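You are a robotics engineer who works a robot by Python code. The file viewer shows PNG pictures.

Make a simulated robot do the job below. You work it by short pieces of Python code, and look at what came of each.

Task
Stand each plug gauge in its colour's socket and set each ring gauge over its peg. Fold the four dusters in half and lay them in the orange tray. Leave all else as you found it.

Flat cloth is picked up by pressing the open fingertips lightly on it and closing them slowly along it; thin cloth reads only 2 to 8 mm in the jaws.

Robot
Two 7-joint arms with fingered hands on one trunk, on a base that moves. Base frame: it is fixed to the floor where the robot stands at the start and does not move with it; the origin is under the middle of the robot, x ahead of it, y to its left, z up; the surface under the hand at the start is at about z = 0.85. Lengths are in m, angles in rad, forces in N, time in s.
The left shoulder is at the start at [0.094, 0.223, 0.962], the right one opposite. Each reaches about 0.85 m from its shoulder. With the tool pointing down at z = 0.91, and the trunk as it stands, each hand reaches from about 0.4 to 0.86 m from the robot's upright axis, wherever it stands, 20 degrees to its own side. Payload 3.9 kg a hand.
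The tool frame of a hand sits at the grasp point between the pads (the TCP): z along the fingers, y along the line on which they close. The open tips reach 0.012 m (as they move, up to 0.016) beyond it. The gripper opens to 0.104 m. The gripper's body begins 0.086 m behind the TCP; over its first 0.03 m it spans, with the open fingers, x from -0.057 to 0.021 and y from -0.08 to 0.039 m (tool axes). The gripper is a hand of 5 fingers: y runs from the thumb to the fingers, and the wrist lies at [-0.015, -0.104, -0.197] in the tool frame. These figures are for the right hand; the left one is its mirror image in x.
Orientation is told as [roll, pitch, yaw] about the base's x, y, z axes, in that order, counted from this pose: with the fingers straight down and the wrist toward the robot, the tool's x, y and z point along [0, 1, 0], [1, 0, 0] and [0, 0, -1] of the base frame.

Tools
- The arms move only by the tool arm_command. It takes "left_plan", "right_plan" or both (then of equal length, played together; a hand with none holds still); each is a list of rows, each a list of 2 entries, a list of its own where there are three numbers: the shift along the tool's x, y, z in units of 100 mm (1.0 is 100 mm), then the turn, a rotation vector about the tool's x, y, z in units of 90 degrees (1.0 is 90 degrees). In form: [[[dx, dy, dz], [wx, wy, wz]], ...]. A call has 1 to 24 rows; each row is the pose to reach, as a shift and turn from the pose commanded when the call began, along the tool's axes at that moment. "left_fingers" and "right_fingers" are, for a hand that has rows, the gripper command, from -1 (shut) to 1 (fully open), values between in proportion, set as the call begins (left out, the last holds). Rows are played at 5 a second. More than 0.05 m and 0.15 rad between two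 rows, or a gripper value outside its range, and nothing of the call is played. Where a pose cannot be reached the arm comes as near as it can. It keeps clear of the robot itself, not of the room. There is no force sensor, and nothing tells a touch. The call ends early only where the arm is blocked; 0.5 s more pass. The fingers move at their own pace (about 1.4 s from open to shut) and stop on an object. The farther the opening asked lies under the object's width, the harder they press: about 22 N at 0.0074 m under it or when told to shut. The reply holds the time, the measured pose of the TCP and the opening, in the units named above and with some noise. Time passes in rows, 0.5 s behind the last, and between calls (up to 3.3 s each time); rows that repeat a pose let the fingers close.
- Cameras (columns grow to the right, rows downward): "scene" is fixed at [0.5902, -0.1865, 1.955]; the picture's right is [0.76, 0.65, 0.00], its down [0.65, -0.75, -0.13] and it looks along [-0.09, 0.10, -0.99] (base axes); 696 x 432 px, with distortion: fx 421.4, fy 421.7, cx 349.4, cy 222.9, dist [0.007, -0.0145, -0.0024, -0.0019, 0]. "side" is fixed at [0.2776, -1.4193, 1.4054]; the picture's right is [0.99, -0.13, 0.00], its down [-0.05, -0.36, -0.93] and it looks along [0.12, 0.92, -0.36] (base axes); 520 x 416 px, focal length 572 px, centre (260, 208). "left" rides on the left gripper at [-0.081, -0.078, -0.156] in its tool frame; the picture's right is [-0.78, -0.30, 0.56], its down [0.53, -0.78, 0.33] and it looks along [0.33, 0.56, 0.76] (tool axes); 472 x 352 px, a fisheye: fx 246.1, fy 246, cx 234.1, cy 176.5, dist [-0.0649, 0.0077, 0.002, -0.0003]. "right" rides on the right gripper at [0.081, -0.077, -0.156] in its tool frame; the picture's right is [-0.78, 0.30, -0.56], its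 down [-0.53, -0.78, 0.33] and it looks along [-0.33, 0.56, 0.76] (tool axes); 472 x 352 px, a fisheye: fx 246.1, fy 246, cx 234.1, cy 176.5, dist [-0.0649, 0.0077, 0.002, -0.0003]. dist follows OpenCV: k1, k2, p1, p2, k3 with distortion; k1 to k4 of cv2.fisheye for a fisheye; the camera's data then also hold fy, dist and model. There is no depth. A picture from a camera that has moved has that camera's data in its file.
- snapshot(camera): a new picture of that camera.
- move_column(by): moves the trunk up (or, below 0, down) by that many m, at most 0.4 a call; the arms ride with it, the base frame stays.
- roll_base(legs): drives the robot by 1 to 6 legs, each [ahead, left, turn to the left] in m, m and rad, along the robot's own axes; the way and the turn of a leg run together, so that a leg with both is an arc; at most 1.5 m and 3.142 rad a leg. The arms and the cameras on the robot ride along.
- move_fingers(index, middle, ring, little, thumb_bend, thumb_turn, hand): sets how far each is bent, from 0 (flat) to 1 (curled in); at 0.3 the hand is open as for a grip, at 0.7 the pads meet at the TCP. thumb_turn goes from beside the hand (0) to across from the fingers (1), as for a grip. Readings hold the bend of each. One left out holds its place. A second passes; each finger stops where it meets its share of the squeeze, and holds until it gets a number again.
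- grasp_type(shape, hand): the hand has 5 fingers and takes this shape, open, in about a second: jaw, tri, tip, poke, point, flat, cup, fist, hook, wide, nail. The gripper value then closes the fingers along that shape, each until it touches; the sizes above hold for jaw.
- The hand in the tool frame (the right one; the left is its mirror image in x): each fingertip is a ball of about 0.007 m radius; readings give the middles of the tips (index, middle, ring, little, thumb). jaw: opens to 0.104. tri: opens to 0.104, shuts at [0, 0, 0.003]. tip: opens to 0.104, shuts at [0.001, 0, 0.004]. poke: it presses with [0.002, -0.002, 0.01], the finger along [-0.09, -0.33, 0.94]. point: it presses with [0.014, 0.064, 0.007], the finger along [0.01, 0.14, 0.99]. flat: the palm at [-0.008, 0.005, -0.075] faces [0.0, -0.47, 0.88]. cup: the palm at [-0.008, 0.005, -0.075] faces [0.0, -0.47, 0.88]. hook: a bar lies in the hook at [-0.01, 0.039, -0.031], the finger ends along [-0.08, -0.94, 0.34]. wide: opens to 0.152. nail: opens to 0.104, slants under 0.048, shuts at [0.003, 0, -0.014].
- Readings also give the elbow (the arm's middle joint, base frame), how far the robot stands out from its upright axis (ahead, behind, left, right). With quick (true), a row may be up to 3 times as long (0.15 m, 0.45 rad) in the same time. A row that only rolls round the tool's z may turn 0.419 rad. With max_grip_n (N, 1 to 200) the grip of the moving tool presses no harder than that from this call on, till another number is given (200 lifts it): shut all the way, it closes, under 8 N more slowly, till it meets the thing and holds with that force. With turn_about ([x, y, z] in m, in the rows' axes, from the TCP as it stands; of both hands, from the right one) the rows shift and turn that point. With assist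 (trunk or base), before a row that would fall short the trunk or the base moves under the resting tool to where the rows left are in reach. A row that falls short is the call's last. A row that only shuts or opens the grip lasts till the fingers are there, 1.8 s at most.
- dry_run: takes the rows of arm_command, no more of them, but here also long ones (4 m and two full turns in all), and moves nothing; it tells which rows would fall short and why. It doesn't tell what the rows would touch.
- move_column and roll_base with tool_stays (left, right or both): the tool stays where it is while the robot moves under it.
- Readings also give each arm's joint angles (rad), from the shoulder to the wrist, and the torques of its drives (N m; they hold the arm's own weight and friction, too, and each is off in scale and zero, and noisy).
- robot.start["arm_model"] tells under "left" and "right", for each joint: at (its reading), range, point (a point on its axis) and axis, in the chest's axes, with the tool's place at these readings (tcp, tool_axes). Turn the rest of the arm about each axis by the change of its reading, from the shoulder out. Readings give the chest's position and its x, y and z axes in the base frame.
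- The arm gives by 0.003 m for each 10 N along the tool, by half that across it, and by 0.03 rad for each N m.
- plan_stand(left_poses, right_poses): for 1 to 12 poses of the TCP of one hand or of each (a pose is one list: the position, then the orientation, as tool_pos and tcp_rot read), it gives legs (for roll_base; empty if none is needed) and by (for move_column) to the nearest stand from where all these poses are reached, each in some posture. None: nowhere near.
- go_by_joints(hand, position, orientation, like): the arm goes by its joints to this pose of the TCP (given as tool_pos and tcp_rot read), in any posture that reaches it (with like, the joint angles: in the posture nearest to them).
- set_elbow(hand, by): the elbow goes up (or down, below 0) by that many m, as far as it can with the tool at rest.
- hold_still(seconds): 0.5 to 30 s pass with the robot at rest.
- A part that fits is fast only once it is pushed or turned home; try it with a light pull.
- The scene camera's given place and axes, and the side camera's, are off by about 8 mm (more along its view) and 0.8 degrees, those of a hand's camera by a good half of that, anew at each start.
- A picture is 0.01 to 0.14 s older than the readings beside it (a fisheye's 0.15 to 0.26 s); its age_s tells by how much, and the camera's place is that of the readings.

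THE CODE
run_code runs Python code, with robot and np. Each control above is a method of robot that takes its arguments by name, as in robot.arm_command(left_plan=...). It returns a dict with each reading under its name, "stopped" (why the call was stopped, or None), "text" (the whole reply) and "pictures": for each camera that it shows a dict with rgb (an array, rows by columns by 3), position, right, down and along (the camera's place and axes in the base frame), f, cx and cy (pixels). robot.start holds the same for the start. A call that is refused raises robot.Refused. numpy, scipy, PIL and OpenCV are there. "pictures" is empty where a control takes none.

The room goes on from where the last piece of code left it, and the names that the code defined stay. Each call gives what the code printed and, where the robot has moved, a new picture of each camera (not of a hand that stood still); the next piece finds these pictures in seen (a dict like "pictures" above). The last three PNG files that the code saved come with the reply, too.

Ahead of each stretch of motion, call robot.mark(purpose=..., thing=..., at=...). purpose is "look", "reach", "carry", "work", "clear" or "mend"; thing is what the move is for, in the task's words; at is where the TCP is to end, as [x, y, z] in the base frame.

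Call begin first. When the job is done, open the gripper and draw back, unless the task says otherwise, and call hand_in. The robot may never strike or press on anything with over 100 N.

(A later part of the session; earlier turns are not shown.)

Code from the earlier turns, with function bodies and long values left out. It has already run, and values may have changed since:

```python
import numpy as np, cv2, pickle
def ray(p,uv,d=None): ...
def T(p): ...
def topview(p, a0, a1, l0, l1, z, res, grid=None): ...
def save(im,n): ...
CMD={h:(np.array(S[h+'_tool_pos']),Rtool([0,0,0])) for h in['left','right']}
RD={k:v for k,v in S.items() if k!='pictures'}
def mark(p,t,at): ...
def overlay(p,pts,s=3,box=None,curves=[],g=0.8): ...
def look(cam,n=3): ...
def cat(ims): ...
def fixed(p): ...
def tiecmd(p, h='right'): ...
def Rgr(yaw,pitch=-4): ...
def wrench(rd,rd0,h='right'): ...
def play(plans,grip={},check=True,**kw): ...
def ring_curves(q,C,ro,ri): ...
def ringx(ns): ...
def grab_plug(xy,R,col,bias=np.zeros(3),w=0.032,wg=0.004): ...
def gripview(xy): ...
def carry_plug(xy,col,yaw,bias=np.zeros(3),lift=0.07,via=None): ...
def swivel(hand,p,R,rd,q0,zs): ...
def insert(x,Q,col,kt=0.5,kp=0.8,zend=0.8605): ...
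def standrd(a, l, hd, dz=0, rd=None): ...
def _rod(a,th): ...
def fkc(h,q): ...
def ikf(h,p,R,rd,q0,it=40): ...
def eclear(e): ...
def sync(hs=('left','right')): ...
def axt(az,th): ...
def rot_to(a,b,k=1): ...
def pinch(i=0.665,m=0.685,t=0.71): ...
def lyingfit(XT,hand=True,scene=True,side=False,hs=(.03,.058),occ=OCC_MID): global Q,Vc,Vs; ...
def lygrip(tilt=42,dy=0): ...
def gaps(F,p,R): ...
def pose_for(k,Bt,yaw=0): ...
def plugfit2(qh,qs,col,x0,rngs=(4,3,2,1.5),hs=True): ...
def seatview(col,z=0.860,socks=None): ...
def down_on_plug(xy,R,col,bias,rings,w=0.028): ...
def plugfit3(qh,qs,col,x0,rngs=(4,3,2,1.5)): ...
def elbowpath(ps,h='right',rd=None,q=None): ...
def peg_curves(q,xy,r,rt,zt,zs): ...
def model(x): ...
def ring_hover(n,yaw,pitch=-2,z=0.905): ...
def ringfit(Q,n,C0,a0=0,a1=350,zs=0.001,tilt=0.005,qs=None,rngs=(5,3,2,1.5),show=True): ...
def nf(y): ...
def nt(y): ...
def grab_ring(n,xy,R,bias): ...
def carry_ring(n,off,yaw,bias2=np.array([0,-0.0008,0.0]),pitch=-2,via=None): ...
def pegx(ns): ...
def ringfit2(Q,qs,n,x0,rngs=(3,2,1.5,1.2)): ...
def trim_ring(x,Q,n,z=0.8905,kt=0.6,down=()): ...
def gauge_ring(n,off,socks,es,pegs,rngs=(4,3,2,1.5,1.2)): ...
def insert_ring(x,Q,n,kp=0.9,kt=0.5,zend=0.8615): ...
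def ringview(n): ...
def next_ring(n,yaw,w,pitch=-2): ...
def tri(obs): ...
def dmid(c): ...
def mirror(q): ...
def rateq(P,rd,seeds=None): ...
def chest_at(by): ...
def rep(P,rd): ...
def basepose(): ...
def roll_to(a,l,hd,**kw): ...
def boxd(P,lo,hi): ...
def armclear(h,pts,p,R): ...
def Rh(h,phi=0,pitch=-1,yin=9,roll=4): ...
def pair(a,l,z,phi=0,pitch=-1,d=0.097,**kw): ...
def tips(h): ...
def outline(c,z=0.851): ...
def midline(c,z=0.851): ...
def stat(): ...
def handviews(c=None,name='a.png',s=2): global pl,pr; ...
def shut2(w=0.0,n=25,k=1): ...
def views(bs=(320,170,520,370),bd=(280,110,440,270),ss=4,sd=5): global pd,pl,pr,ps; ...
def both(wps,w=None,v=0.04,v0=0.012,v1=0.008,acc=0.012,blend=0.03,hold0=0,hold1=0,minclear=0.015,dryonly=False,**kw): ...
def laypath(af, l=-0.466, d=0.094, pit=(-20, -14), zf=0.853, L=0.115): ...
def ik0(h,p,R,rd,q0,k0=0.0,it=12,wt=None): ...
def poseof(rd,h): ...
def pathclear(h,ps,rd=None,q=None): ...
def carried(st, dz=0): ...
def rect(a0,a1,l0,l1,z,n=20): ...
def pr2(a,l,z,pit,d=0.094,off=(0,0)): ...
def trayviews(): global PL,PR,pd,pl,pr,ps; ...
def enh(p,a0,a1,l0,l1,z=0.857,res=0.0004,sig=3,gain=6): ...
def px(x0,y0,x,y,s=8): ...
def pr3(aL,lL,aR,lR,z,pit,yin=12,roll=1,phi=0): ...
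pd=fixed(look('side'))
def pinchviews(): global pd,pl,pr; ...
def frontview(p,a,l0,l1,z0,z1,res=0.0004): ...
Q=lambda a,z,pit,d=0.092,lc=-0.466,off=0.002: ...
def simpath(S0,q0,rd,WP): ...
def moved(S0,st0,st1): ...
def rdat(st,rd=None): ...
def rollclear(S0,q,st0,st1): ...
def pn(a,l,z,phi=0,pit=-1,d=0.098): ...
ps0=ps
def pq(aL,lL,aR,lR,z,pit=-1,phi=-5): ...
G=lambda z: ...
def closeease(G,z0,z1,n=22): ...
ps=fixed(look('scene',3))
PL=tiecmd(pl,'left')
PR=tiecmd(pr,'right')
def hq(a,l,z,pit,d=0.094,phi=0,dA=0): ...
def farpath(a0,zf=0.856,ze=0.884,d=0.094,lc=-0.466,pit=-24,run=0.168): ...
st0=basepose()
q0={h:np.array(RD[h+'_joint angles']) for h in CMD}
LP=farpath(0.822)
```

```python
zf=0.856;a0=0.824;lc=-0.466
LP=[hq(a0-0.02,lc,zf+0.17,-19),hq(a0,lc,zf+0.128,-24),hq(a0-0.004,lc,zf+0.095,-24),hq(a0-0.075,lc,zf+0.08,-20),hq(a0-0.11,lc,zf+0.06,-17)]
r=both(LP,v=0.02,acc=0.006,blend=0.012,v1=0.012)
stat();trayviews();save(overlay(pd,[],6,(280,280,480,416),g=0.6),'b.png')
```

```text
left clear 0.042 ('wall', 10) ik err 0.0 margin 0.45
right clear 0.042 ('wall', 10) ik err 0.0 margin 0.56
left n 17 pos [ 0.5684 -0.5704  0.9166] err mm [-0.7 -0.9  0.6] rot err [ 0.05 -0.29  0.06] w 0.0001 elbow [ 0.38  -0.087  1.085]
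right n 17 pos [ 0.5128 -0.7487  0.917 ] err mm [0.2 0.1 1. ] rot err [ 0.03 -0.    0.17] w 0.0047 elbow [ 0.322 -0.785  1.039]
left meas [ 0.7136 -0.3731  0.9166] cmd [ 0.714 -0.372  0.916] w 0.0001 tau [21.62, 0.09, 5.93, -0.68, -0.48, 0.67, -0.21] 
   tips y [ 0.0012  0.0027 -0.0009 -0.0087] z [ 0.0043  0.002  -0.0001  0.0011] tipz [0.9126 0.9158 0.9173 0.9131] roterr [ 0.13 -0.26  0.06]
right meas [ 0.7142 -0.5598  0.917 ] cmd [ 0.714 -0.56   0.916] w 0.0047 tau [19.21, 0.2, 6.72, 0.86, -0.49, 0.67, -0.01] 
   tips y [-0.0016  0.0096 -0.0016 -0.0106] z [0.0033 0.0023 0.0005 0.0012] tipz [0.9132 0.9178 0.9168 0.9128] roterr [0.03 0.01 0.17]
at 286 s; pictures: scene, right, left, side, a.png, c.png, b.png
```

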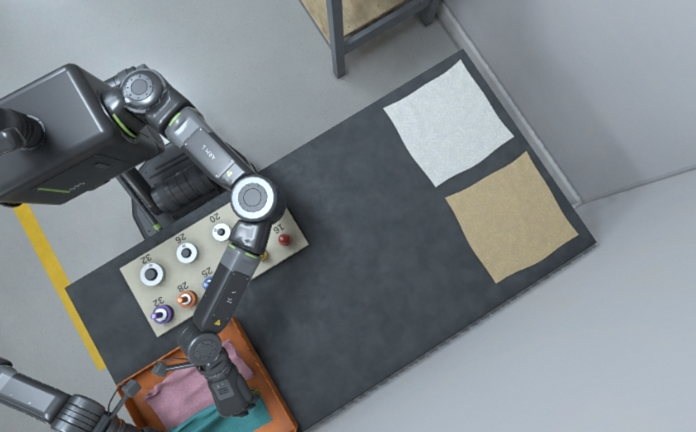

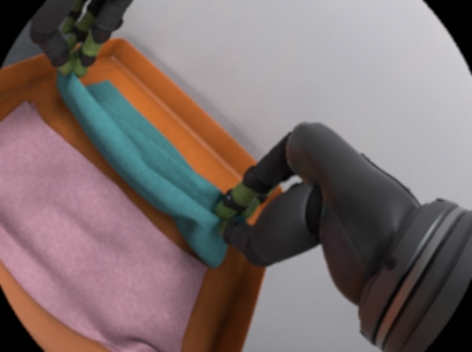

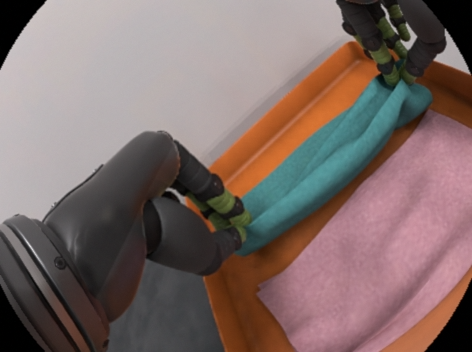

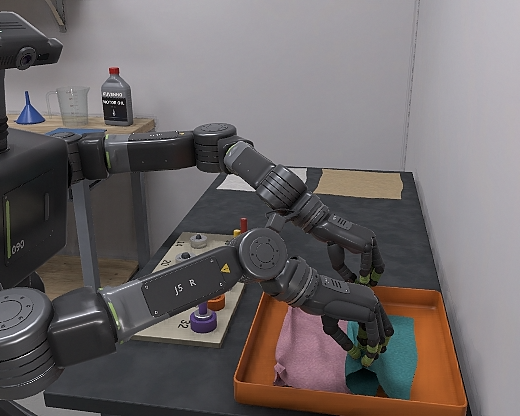

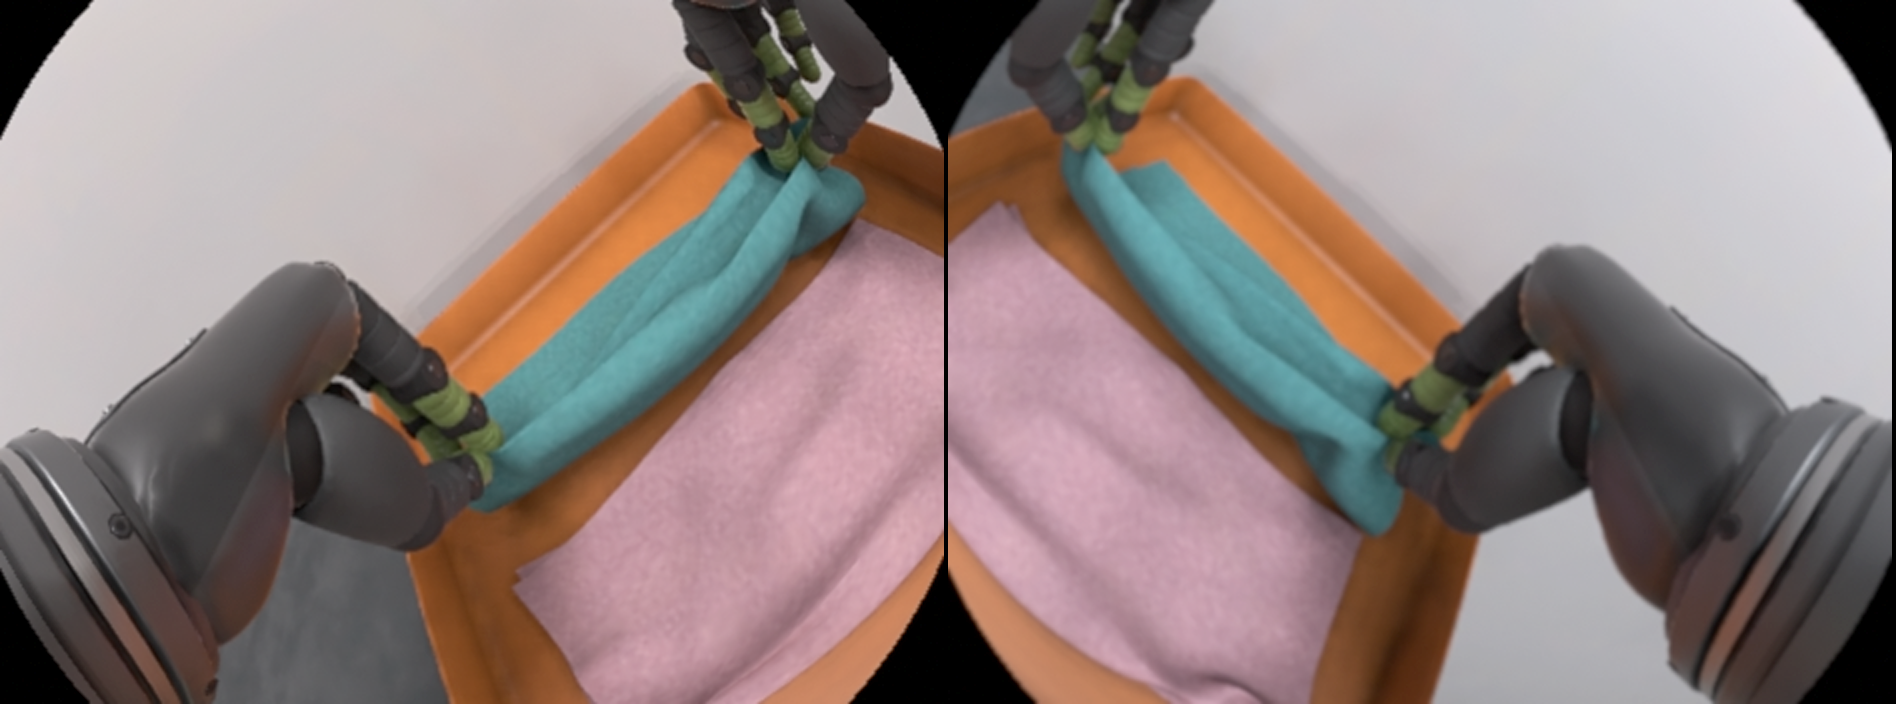

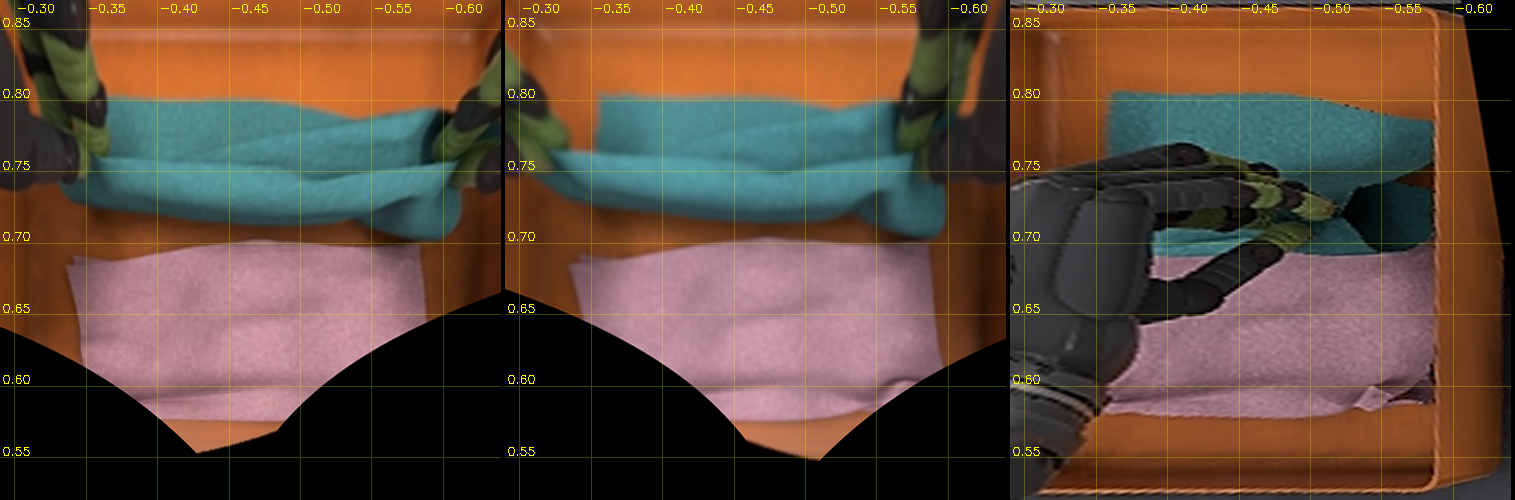

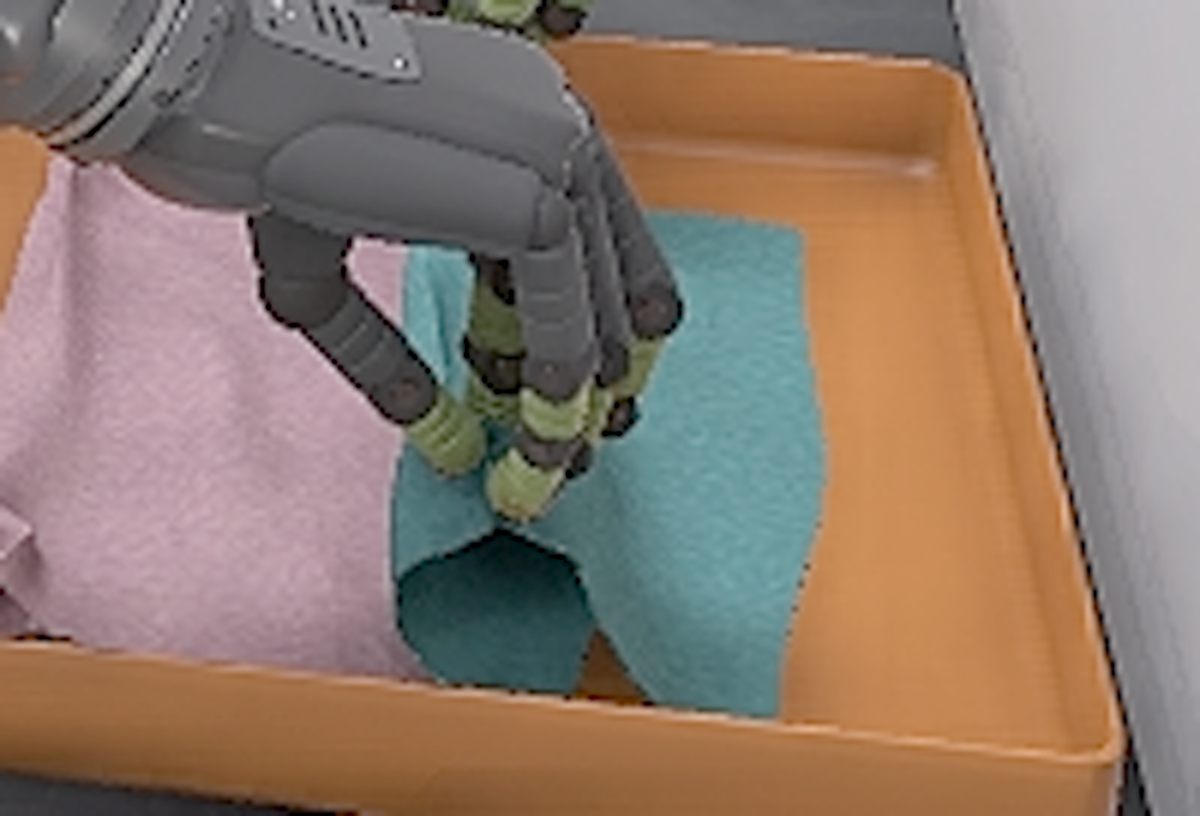

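```python
r=both([hq(0.648,lc,zf+0.057,-14),hq(0.632,lc,zf+0.042,-13),hq(0.624,lc,zf+0.028,-12)],v=0.018,acc=0.006,blend=0.012,v0=0.012,v1=0.006)
stat();trayviews();save(overlay(pd,[],6,(260,280,460,416),g=0.6),'b.png')
```

```text
left clear 0.076 ('board', 9) ik err 0.0 margin 0.78
right clear 0.082 ('table', 9) ik err 0.0 margin 0.8
left n 7 pos [ 0.4827 -0.5419  0.8858] err mm [-0.6  0.5  1.8] rot err [ 0.13 -0.09  0.23] w 0.0001 elbow [ 0.368 -0.051  1.076]
right n 7 pos [ 0.4264 -0.7217  0.8862] err mm [-0.3  0.   2.2] rot err [ 0.19  0.09 -0.05] w 0.0047 elbow [ 0.288 -0.829  1.026]
left meas [ 0.6233 -0.3717  0.8858] cmd [ 0.624 -0.372  0.884] w 0.0001 tau [19.09, 0.32, 6.86, -0.61, -0.71, 0.53, -0.25] 
   tips y [ 0.0012  0.0027 -0.0009 -0.0087] z [ 0.0043  0.002  -0.0001  0.0011] tipz [0.8818 0.8845 0.886  0.883 ] roterr [ 0.15 -0.04  0.23]
right meas [ 0.6237 -0.5601  0.8862] cmd [ 0.624 -0.56   0.884] w 0.0047 tau [16.81, 0.82, 7.39, 0.03, -0.58, 0.54, -0.01] 
   tips y [-0.0016  0.0096 -0.0016 -0.0106] z [0.0033 0.0023 0.0005 0.0012] tipz [0.8826 0.8859 0.8855 0.8829] roterr [ 0.16  0.14 -0.05]
at 288 s; pictures: scene, right, left, side, a.png, c.png, b.png
```

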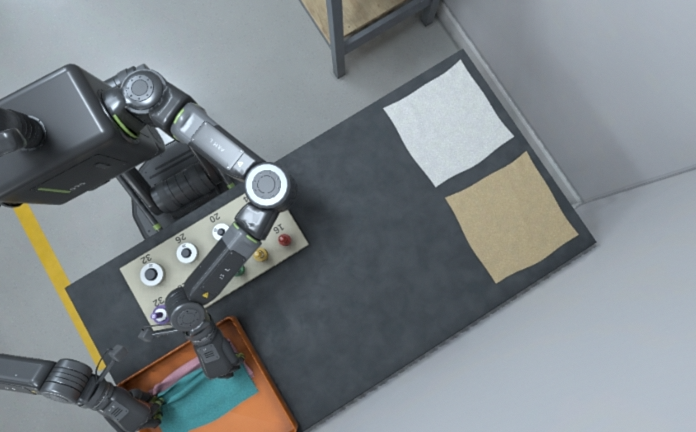

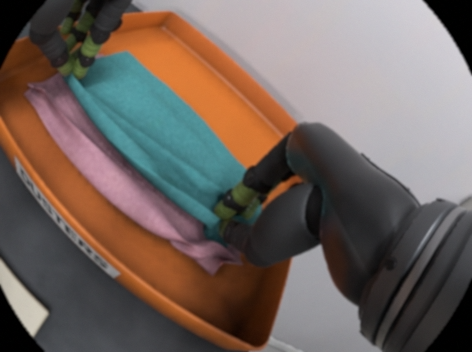

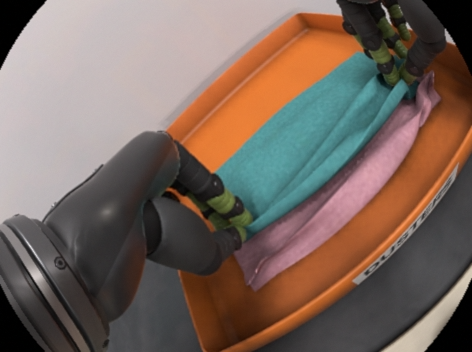

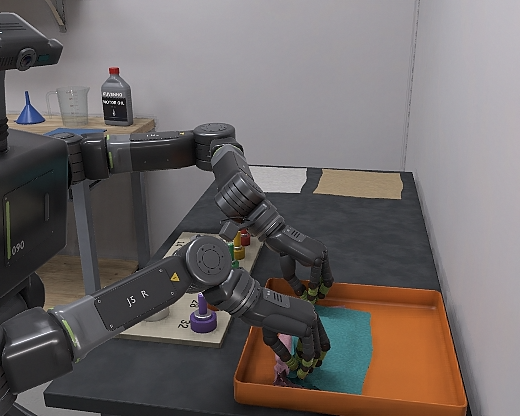

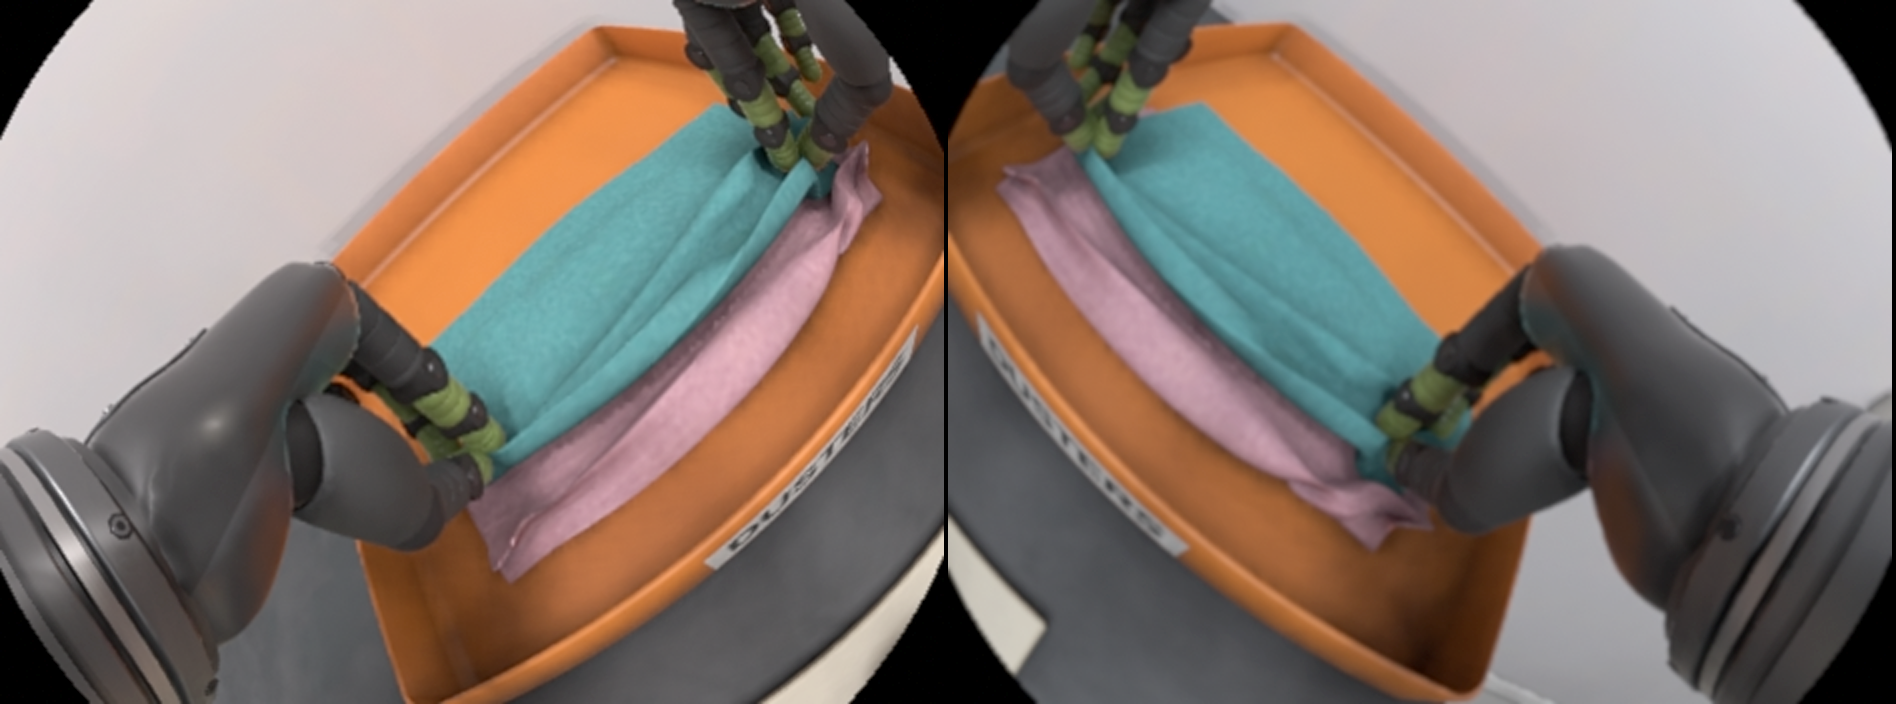

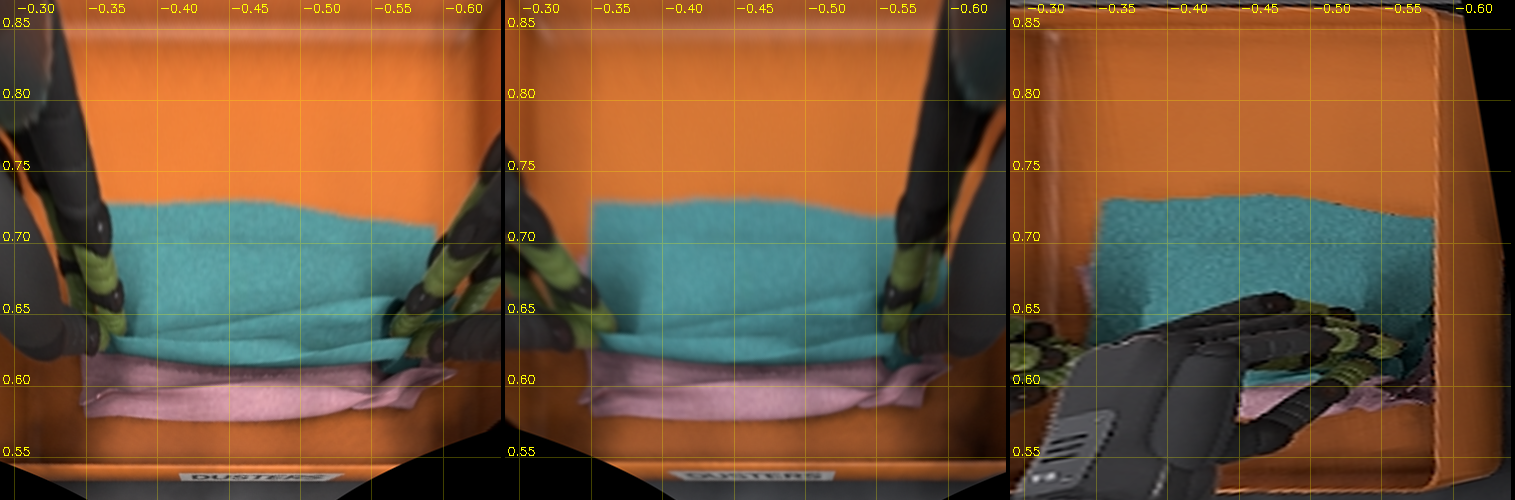

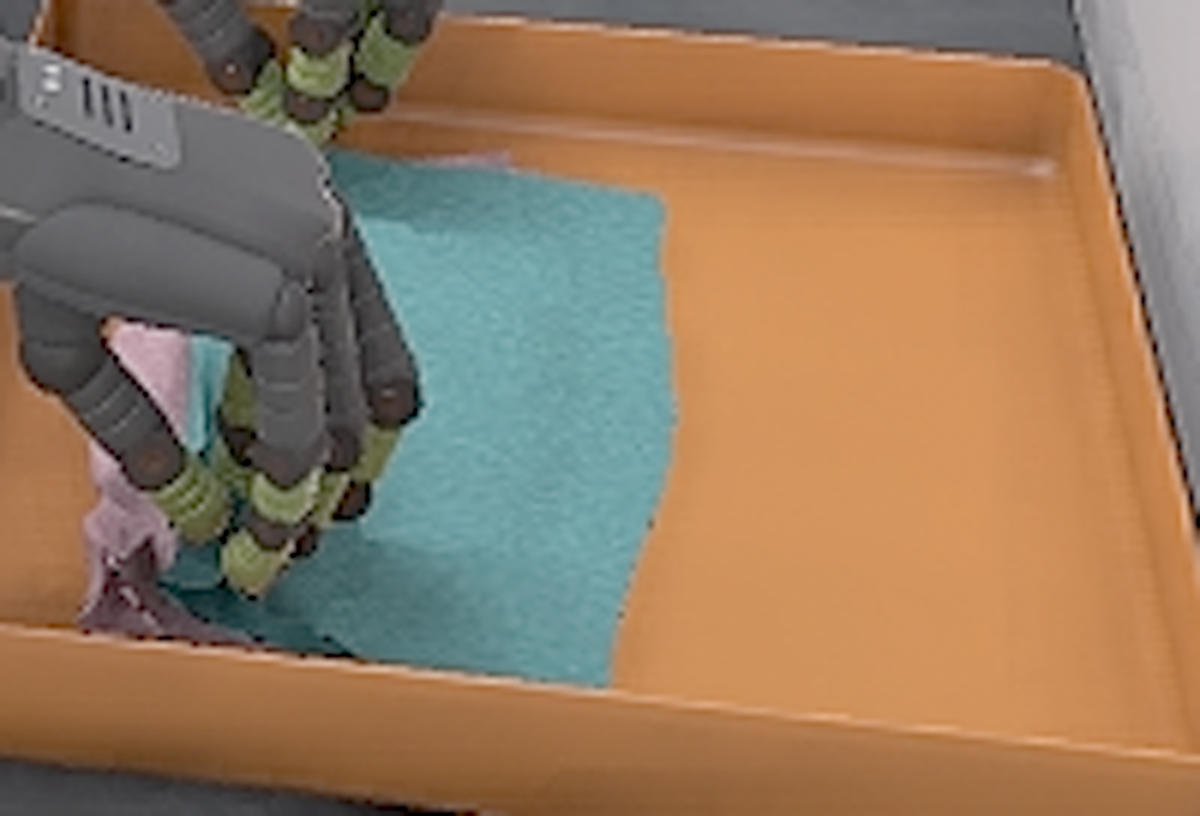

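```python
pz=fixed(seen['scene']|{'name':'scene'}) if False else ps
save(topview(ps,-0.5,0.4,-0.7,0.8,0.0,0.0015,0.1),'a.png');save(topview(ps0,-0.5,0.4,-0.7,0.8,0.08,0.0015,0.1),'b.png')
st0=basepose();q0={h:np.array(RD[h+'_joint angles']) for h in CMD}
a,l,phi=dmid('white');print(a,l,phi)
for st1,H in(((-0.01,0.18,5),pn(0.56,-0.40,1.0,-15)),((0.0,0.19,0),pn(0.56,-0.38,1.0,-12)),((0.0,0.19,10),pn(0.56,-0.42,1.0,-18))):
    print(st1);q1=simpath(CMD,q0,RD,[hq(0.624,lc,0.93,-8),hq(0.61,lc,0.99,-3),H]);rollclear(H,q1,st0,st1);S1=moved(H,st0,st1);print('   ',[T(S1[h][0]).round(3) for h in S1])
    q2=simpath(S1,q1,rdat(st1),[pn(a,l,0.92,phi),pn(a,l,0.857,phi)])
```

```text
0.4000844051111004 0.4258028158540941 1.4551004335110398
(-0.01, 0.18, 5)
   left c0.086 board 9 e0.000 m0.72 [ 1.93  0.67 -1.47  1.66  1.39 -1.24  0.62] elbow [0.336 0.006 1.126]
   right c0.094 table 10 e0.000 m0.37 [ 1.85  0.54 -1.33  1.83  1.13 -1.64  1.23] elbow [ 0.327 -0.779  1.112]
   roll right (np.float64(0.119), 'plugs', 2)
   roll left (np.float64(0.152), 'plugs', 9)
    [array([0.519, 0.311, 1.   ]), array([0.485, 0.504, 1.   ])]
   left c0.057 table 10 e0.000 m0.50 [ 1.67  0.98 -1.56  2.02  1.2  -0.97  0.57] elbow [0.041 0.725 1.058]
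   right c0.057 table 10 e0.000 m0.15 [ 1.65  0.36 -1.56  2.13  0.88 -1.8   1.84] elbow [0.453 0.025 1.047]
(0.0, 0.19, 0)
   left c0.086 board 9 e0.000 m0.72 [ 1.94  0.72 -1.47  1.7   1.38 -1.25  0.66] elbow [0.326 0.021 1.125]
   right c0.094 table 10 e0.000 m0.39 [ 1.85  0.49 -1.33  1.79  1.13 -1.61  1.2 ] elbow [ 0.334 -0.766  1.112]
   roll right (np.float64(0.119), 'plugs', 2)
   roll left (np.float64(0.151), 'plugs', 9)
    [array([0.537, 0.293, 1.   ]), array([0.51 , 0.488, 1.   ])]
   left c0.057 table 10 e0.000 m0.37 [ 1.68  1.13 -1.58  2.14  1.16 -0.98  0.65] elbow [0.053 0.741 1.061]
   right c0.057 table 10 e0.000 m0.18 [ 1.66  0.28 -1.57  2.12  0.87 -1.78  1.83] elbow [0.447 0.021 1.049]
(0.0, 0.19, 10)
   left c0.086 board 9 e0.000 m0.72 [ 1.92  0.61 -1.46  1.61  1.41 -1.22  0.57] elbow [ 0.346 -0.011  1.126]
   right c0.094 table 10 e0.000 m0.34 [ 1.85  0.58 -1.33  1.87  1.13 -1.67  1.27] elbow [ 0.32  -0.791  1.111]
   roll right (np.float64(0.118), 'plugs', 2)
   roll left (np.float64(0.155), 'plugs', 9)
    [array([0.521, 0.348, 1.   ]), array([0.48, 0.54, 1.  ])]
   left c0.057 table 10 e0.000 m0.52 [ 1.67  0.86 -1.56  1.99  1.19 -0.98  0.58] elbow [0.043 0.728 1.056]
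   right c0.057 table 10 e0.000 m0.09 [ 1.64  0.47 -1.55  2.25  0.89 -1.86  1.93] elbow [0.479 0.042 1.045]
at 288 s; pictures: a.png, b.png
```

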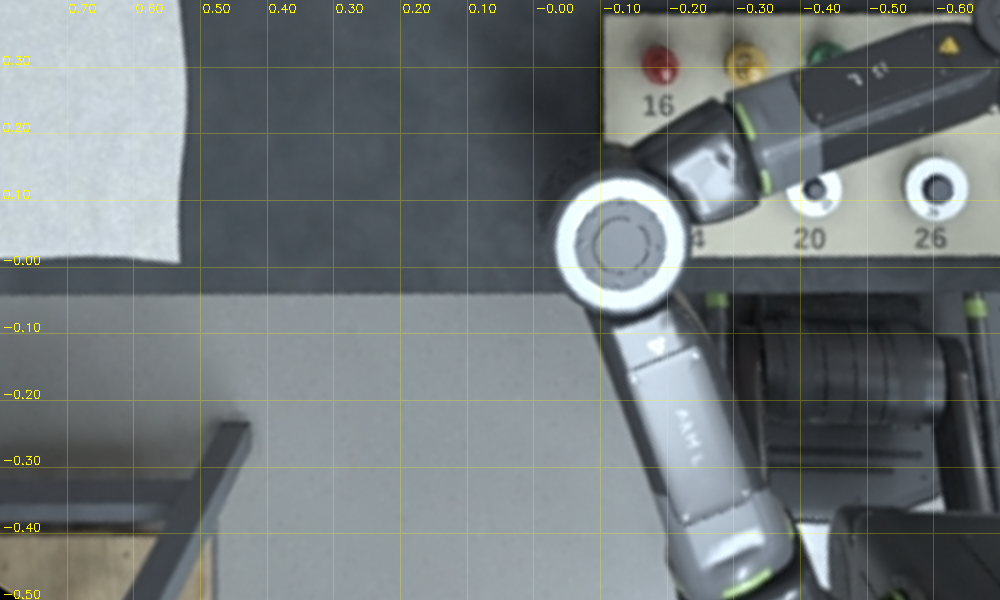

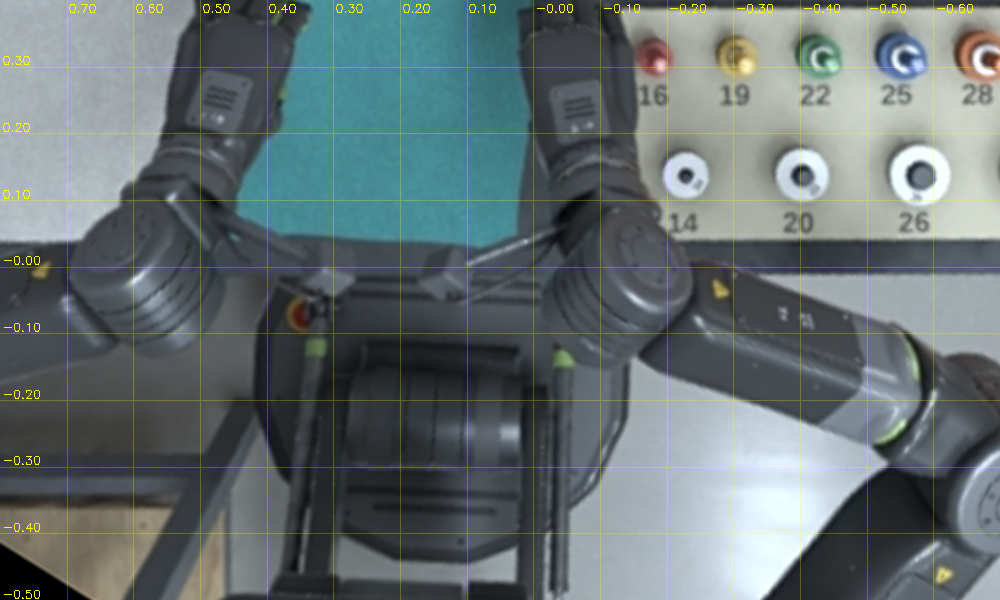

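```python
save(overlay(pd,[],5,(0,60,220,220),g=0.7),'a.png')
for uv in[(155,120),(155,131),(153,135)]:
    t,v=ray(pd,uv);v=v[0];print(uv,[T(t+v*((l_-T(t)[1])/(T(v)[1]))).round(3) for l_ in(0.39,0.43,0.95)])
for st in((0,0.19,0),(0,0.19,5)):
    pts=ik0('left',*pn(a,l,0.857,phi)['left'],rdat(st),q2['left'])[4];print(st,[T(p).round(3) for p in pts[:4]])
```

```text
(155, 120) [array([0.065, 0.39 , 1.032]), array([0.05 , 0.43 , 1.023]), array([-0.147,  0.95 ,  0.906])]
(155, 131) [array([0.062, 0.39 , 0.997]), array([0.047, 0.43 , 0.987]), array([-0.151,  0.95 ,  0.86 ])]
(153, 135) [array([0.055, 0.39 , 0.984]), array([0.039, 0.43 , 0.974]), array([-0.161,  0.95 ,  0.842])]
(0, 0.19, 0) [array([0.007, 0.354, 1.067]), array([-0.013,  0.42 ,  1.067]), array([0.   , 0.517, 1.065]), array([0.052, 0.741, 1.059])]
(0, 0.19, 5) [array([-0.007,  0.354,  1.067]), array([-0.033,  0.418,  1.067]), array([-0.015,  0.514,  1.064]), array([0.048, 0.736, 1.057])]
at 288 s; pictures: a.png
```

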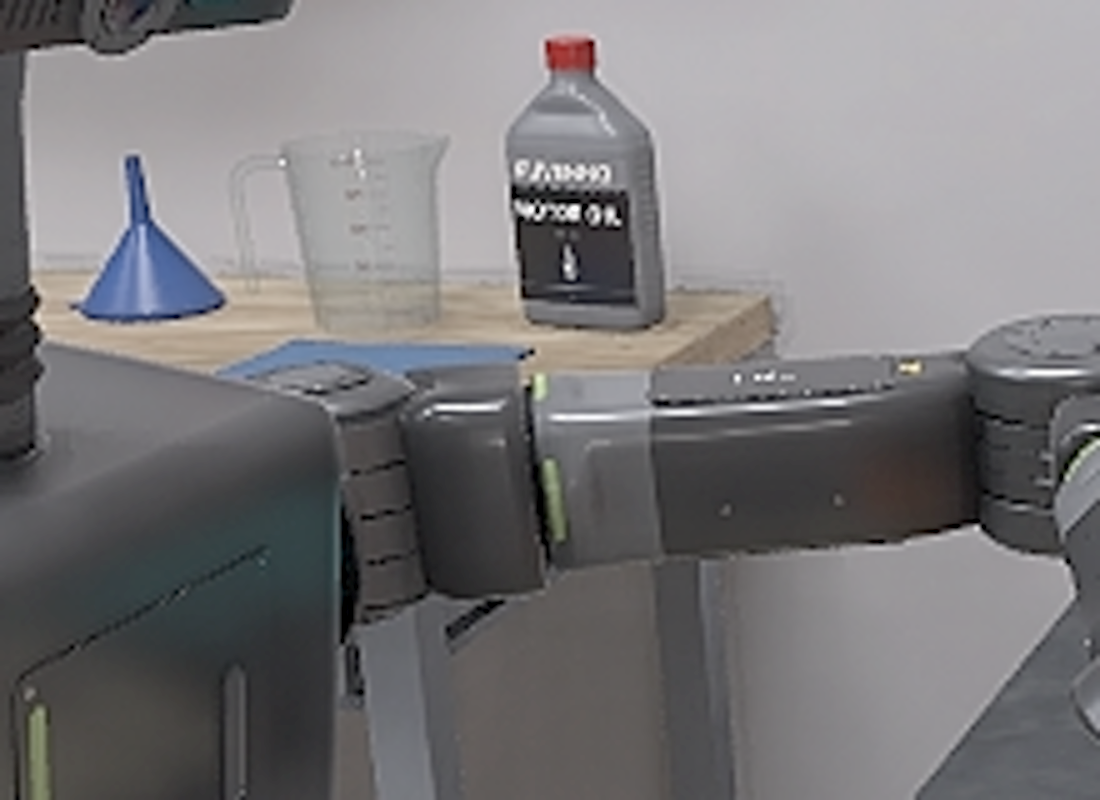

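```python
H=pn(0.55,-0.37,1.01,-13)
mark('clear','teal duster',H['right'][0])
r=both([hq(0.626,lc,0.93,-9),hq(0.615,lc+0.01,0.995,-3),H],w=0.054,hold0=2,v=0.035,v0=0.006,acc=0.008,v1=0.012)
stat();trayviews()
```

```text
left clear 0.076 ('board', 9) ik err 0.0 margin 0.72
right clear 0.082 ('table', 9) ik err 0.0 margin 0.35
left n 12 pos [ 0.4619 -0.4334  1.0118] err mm [-1.1  0.4  1.8] rot err [-0.28  0.03  0.21] w 0.0534 elbow [0.315 0.03  1.129]
right n 12 pos [ 0.3643 -0.6033  1.0118] err mm [ 0.8 -0.6  1.8] rot err [-0.31 -0.37  0.16] w 0.0528 elbow [ 0.335 -0.757  1.12 ]
left meas [ 0.5708 -0.2744  1.0118] cmd [ 0.572  -0.2745  1.01  ] w 0.0534 tau [17.87, -1.04, 6.17, -1.57, -0.24, 0.7, -0.26] 
   tips y [ 0.0346  0.0338  0.0353 -0.0356] z [0.004  0.0034 0.     0.0037] tipz [1.0085 1.009  1.0123 1.0074] roterr [-0.27 -0.06  0.21]
right meas [ 0.5289 -0.4658  1.0118] cmd [ 0.528  -0.4655  1.01  ] w 0.0528 tau [16.47, 0.5, 6.22, -1.61, -0.73, 0.35, -0.01] 
   tips y [ 0.0346  0.0341  0.0349 -0.035 ] z [0.004  0.0036 0.     0.002 ] tipz [1.0087 1.009  1.0126 1.0089] roterr [-0.18 -0.45  0.16]
at 292 s; pictures: scene, right, left, side, a.png, b.png, c.png
```

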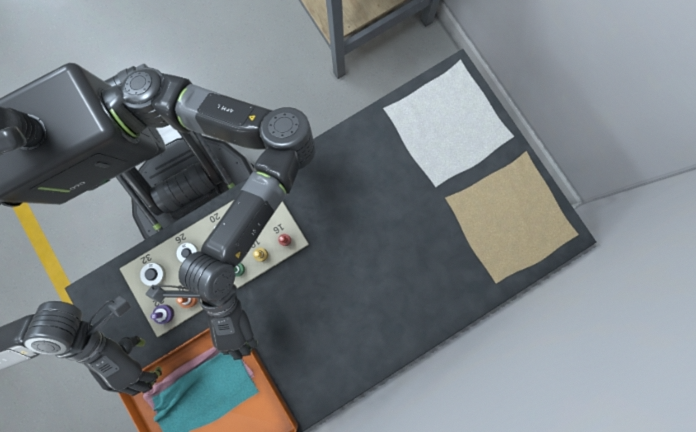

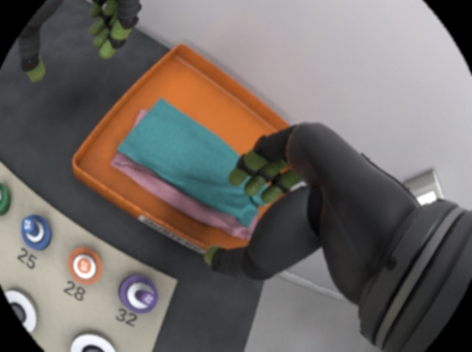

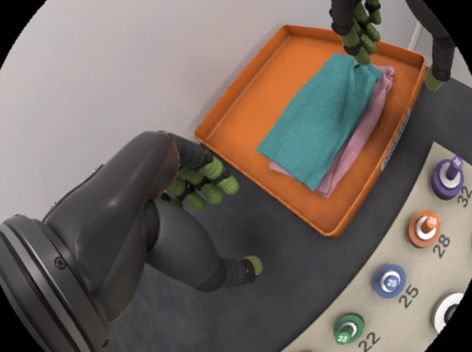

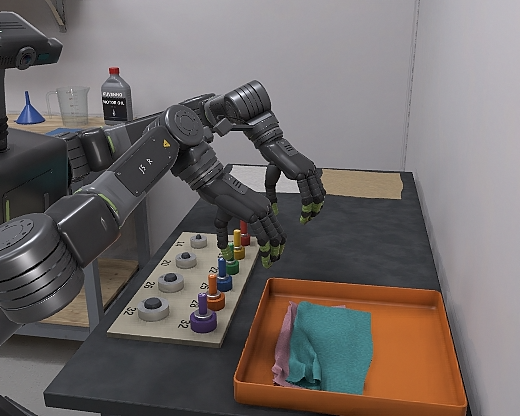

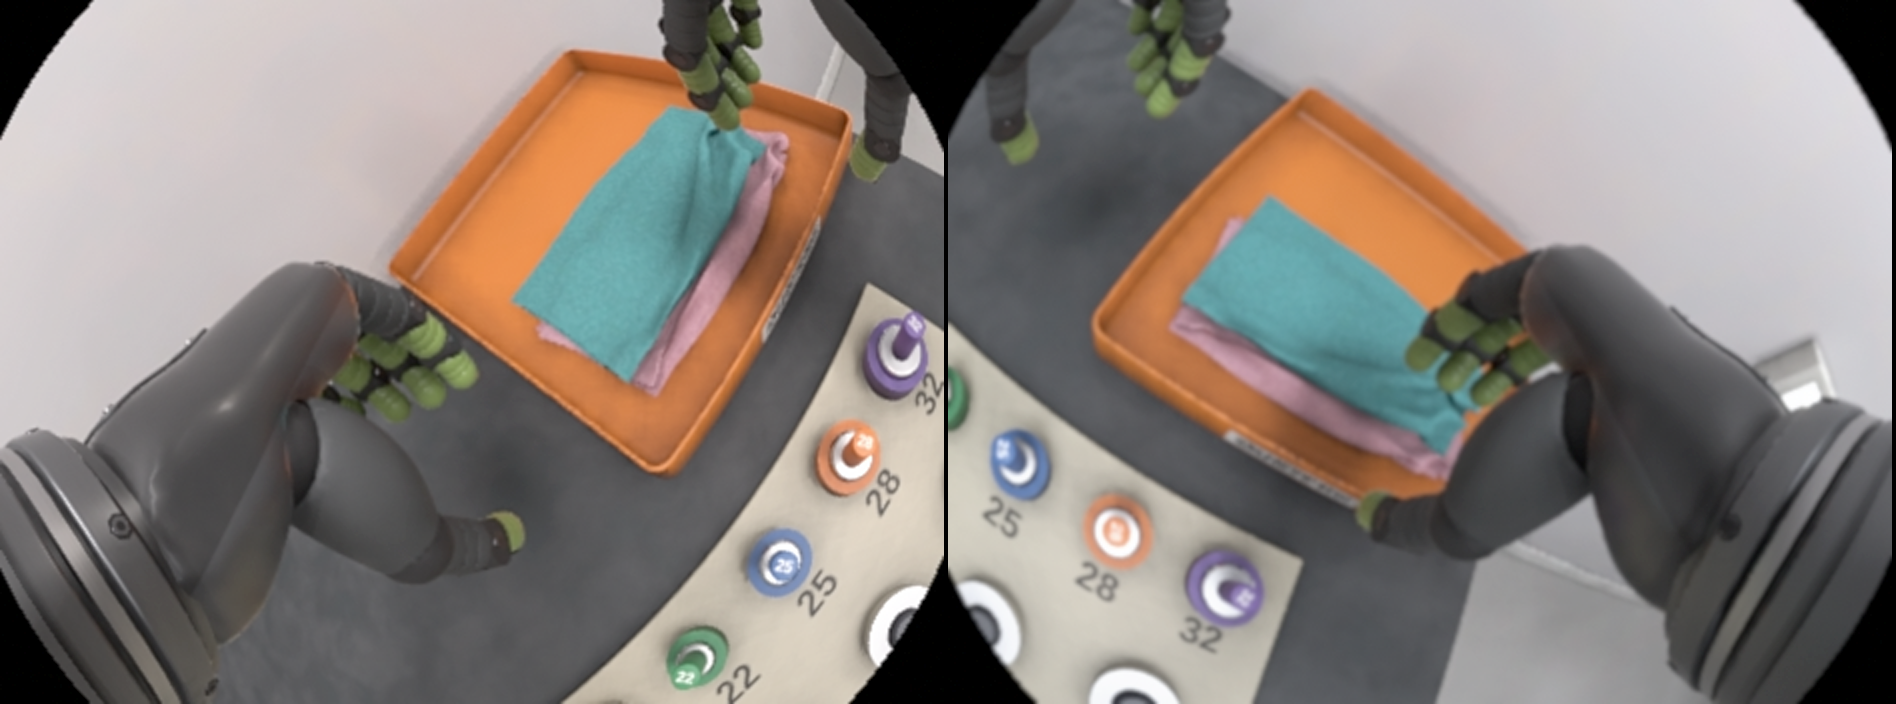

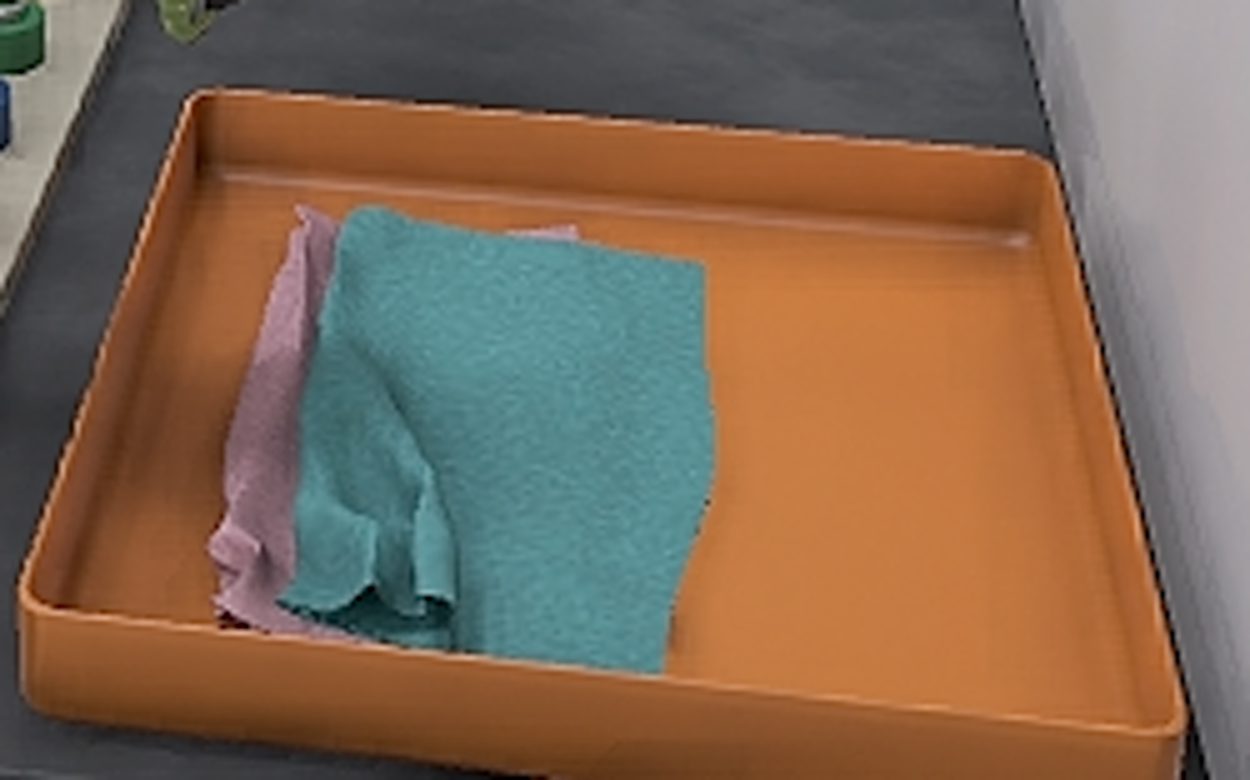

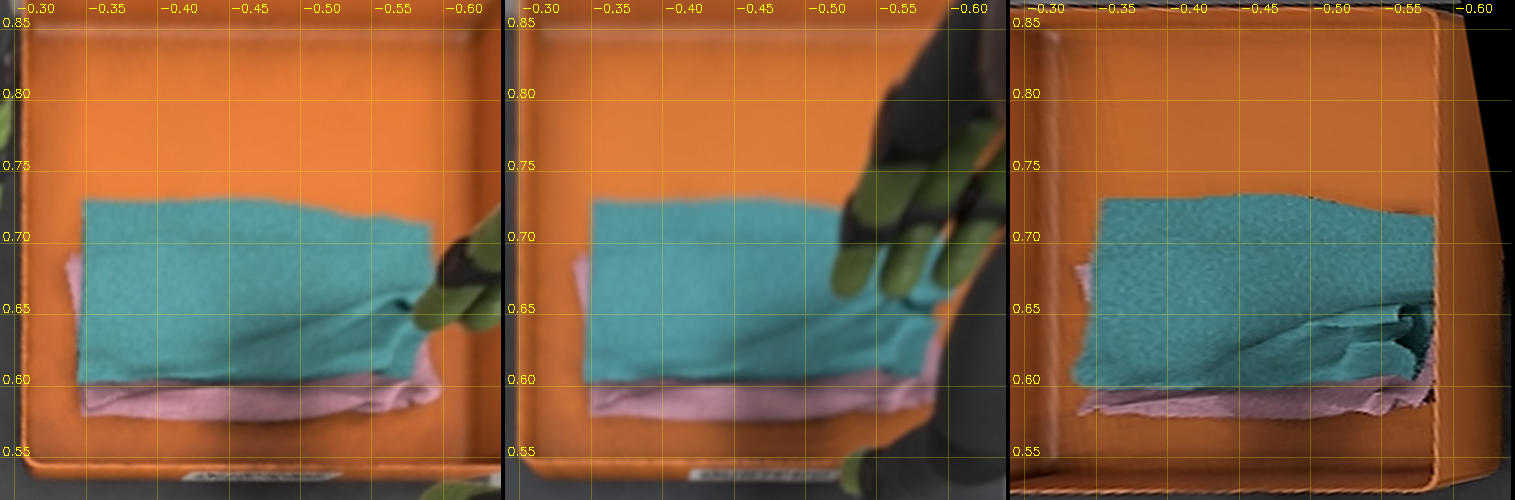

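```python
a,l,phi=dmid('white');mark('reach','white duster',pn(a,l,0.857,phi)['right'][0])
roll_to(-0.005,0.185,1.0);stat()
pl=look('left');pr=look('right');ps=fixed(look('scene'));PL=tiecmd(pl,'left');PR=tiecmd(pr,'right')
save(cat([overlay(p,[],2,curves=[outline('white'),midline('white')]) for p in(PL,PR)]),'a.png')
save(cat([topview(p,0.24,0.57,0.26,0.6,0.851,0.0007,0.05) for p in(PL,PR,ps)]),'b.png')
both([pn(a+0.01,l,0.92,phi),pn(a,l,0.88,phi),pn(a,l,0.857,phi)],dryonly=True)
```

```text
leg [0.077 0.574 0.364] None now [-0.001  0.182  1.031] t 295.4
left meas [0.4851 0.4936 1.0104] cmd [0.4864 0.4927 1.01  ] w 0.0534 tau [17.36, -0.61, 6.43, -1.38, -0.26, 0.79, -0.2] 
   tips y [ 0.0346  0.0338  0.0353 -0.0356] z [0.004  0.0034 0.     0.0037] tipz [1.0071 1.0075 1.0109 1.0061] roterr [0. 0. 0.]
right meas [0.5149 0.302  1.0103] cmd [0.5152 0.3006 1.0089] w 0.0528 tau [15.75, 0.66, 6.14, -1.5, -0.87, 0.34, -0.01] 
   tips y [ 0.0346  0.0341  0.0349 -0.035 ] z [0.004  0.0036 0.     0.002 ] tipz [1.0071 1.0075 1.0111 1.0075] roterr [0. 0. 0.]
left clear 0.057 ('table', 10) ik err 0.0 margin 0.44
right clear 0.057 ('table', 10) ik err 0.0 margin 0.19
every row is in reach
left fingertips at the last pose, as now bent (base frame): [[0.564, 0.359, 0.855], [0.572, 0.374, 0.855], [0.581, 0.387, 0.859], [0.588, 0.4, 0.872], [0.505, 0.397, 0.855]]
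right fingertips at the last pose, as now bent (base frame): [[0.517, 0.195, 0.855], [0.516, 0.179, 0.855], [0.516, 0.161, 0.859], [0.515, 0.146, 0.871], [0.448, 0.194, 0.855]]
at 295 s; pictures: scene, right, left, side, a.png, b.png
```

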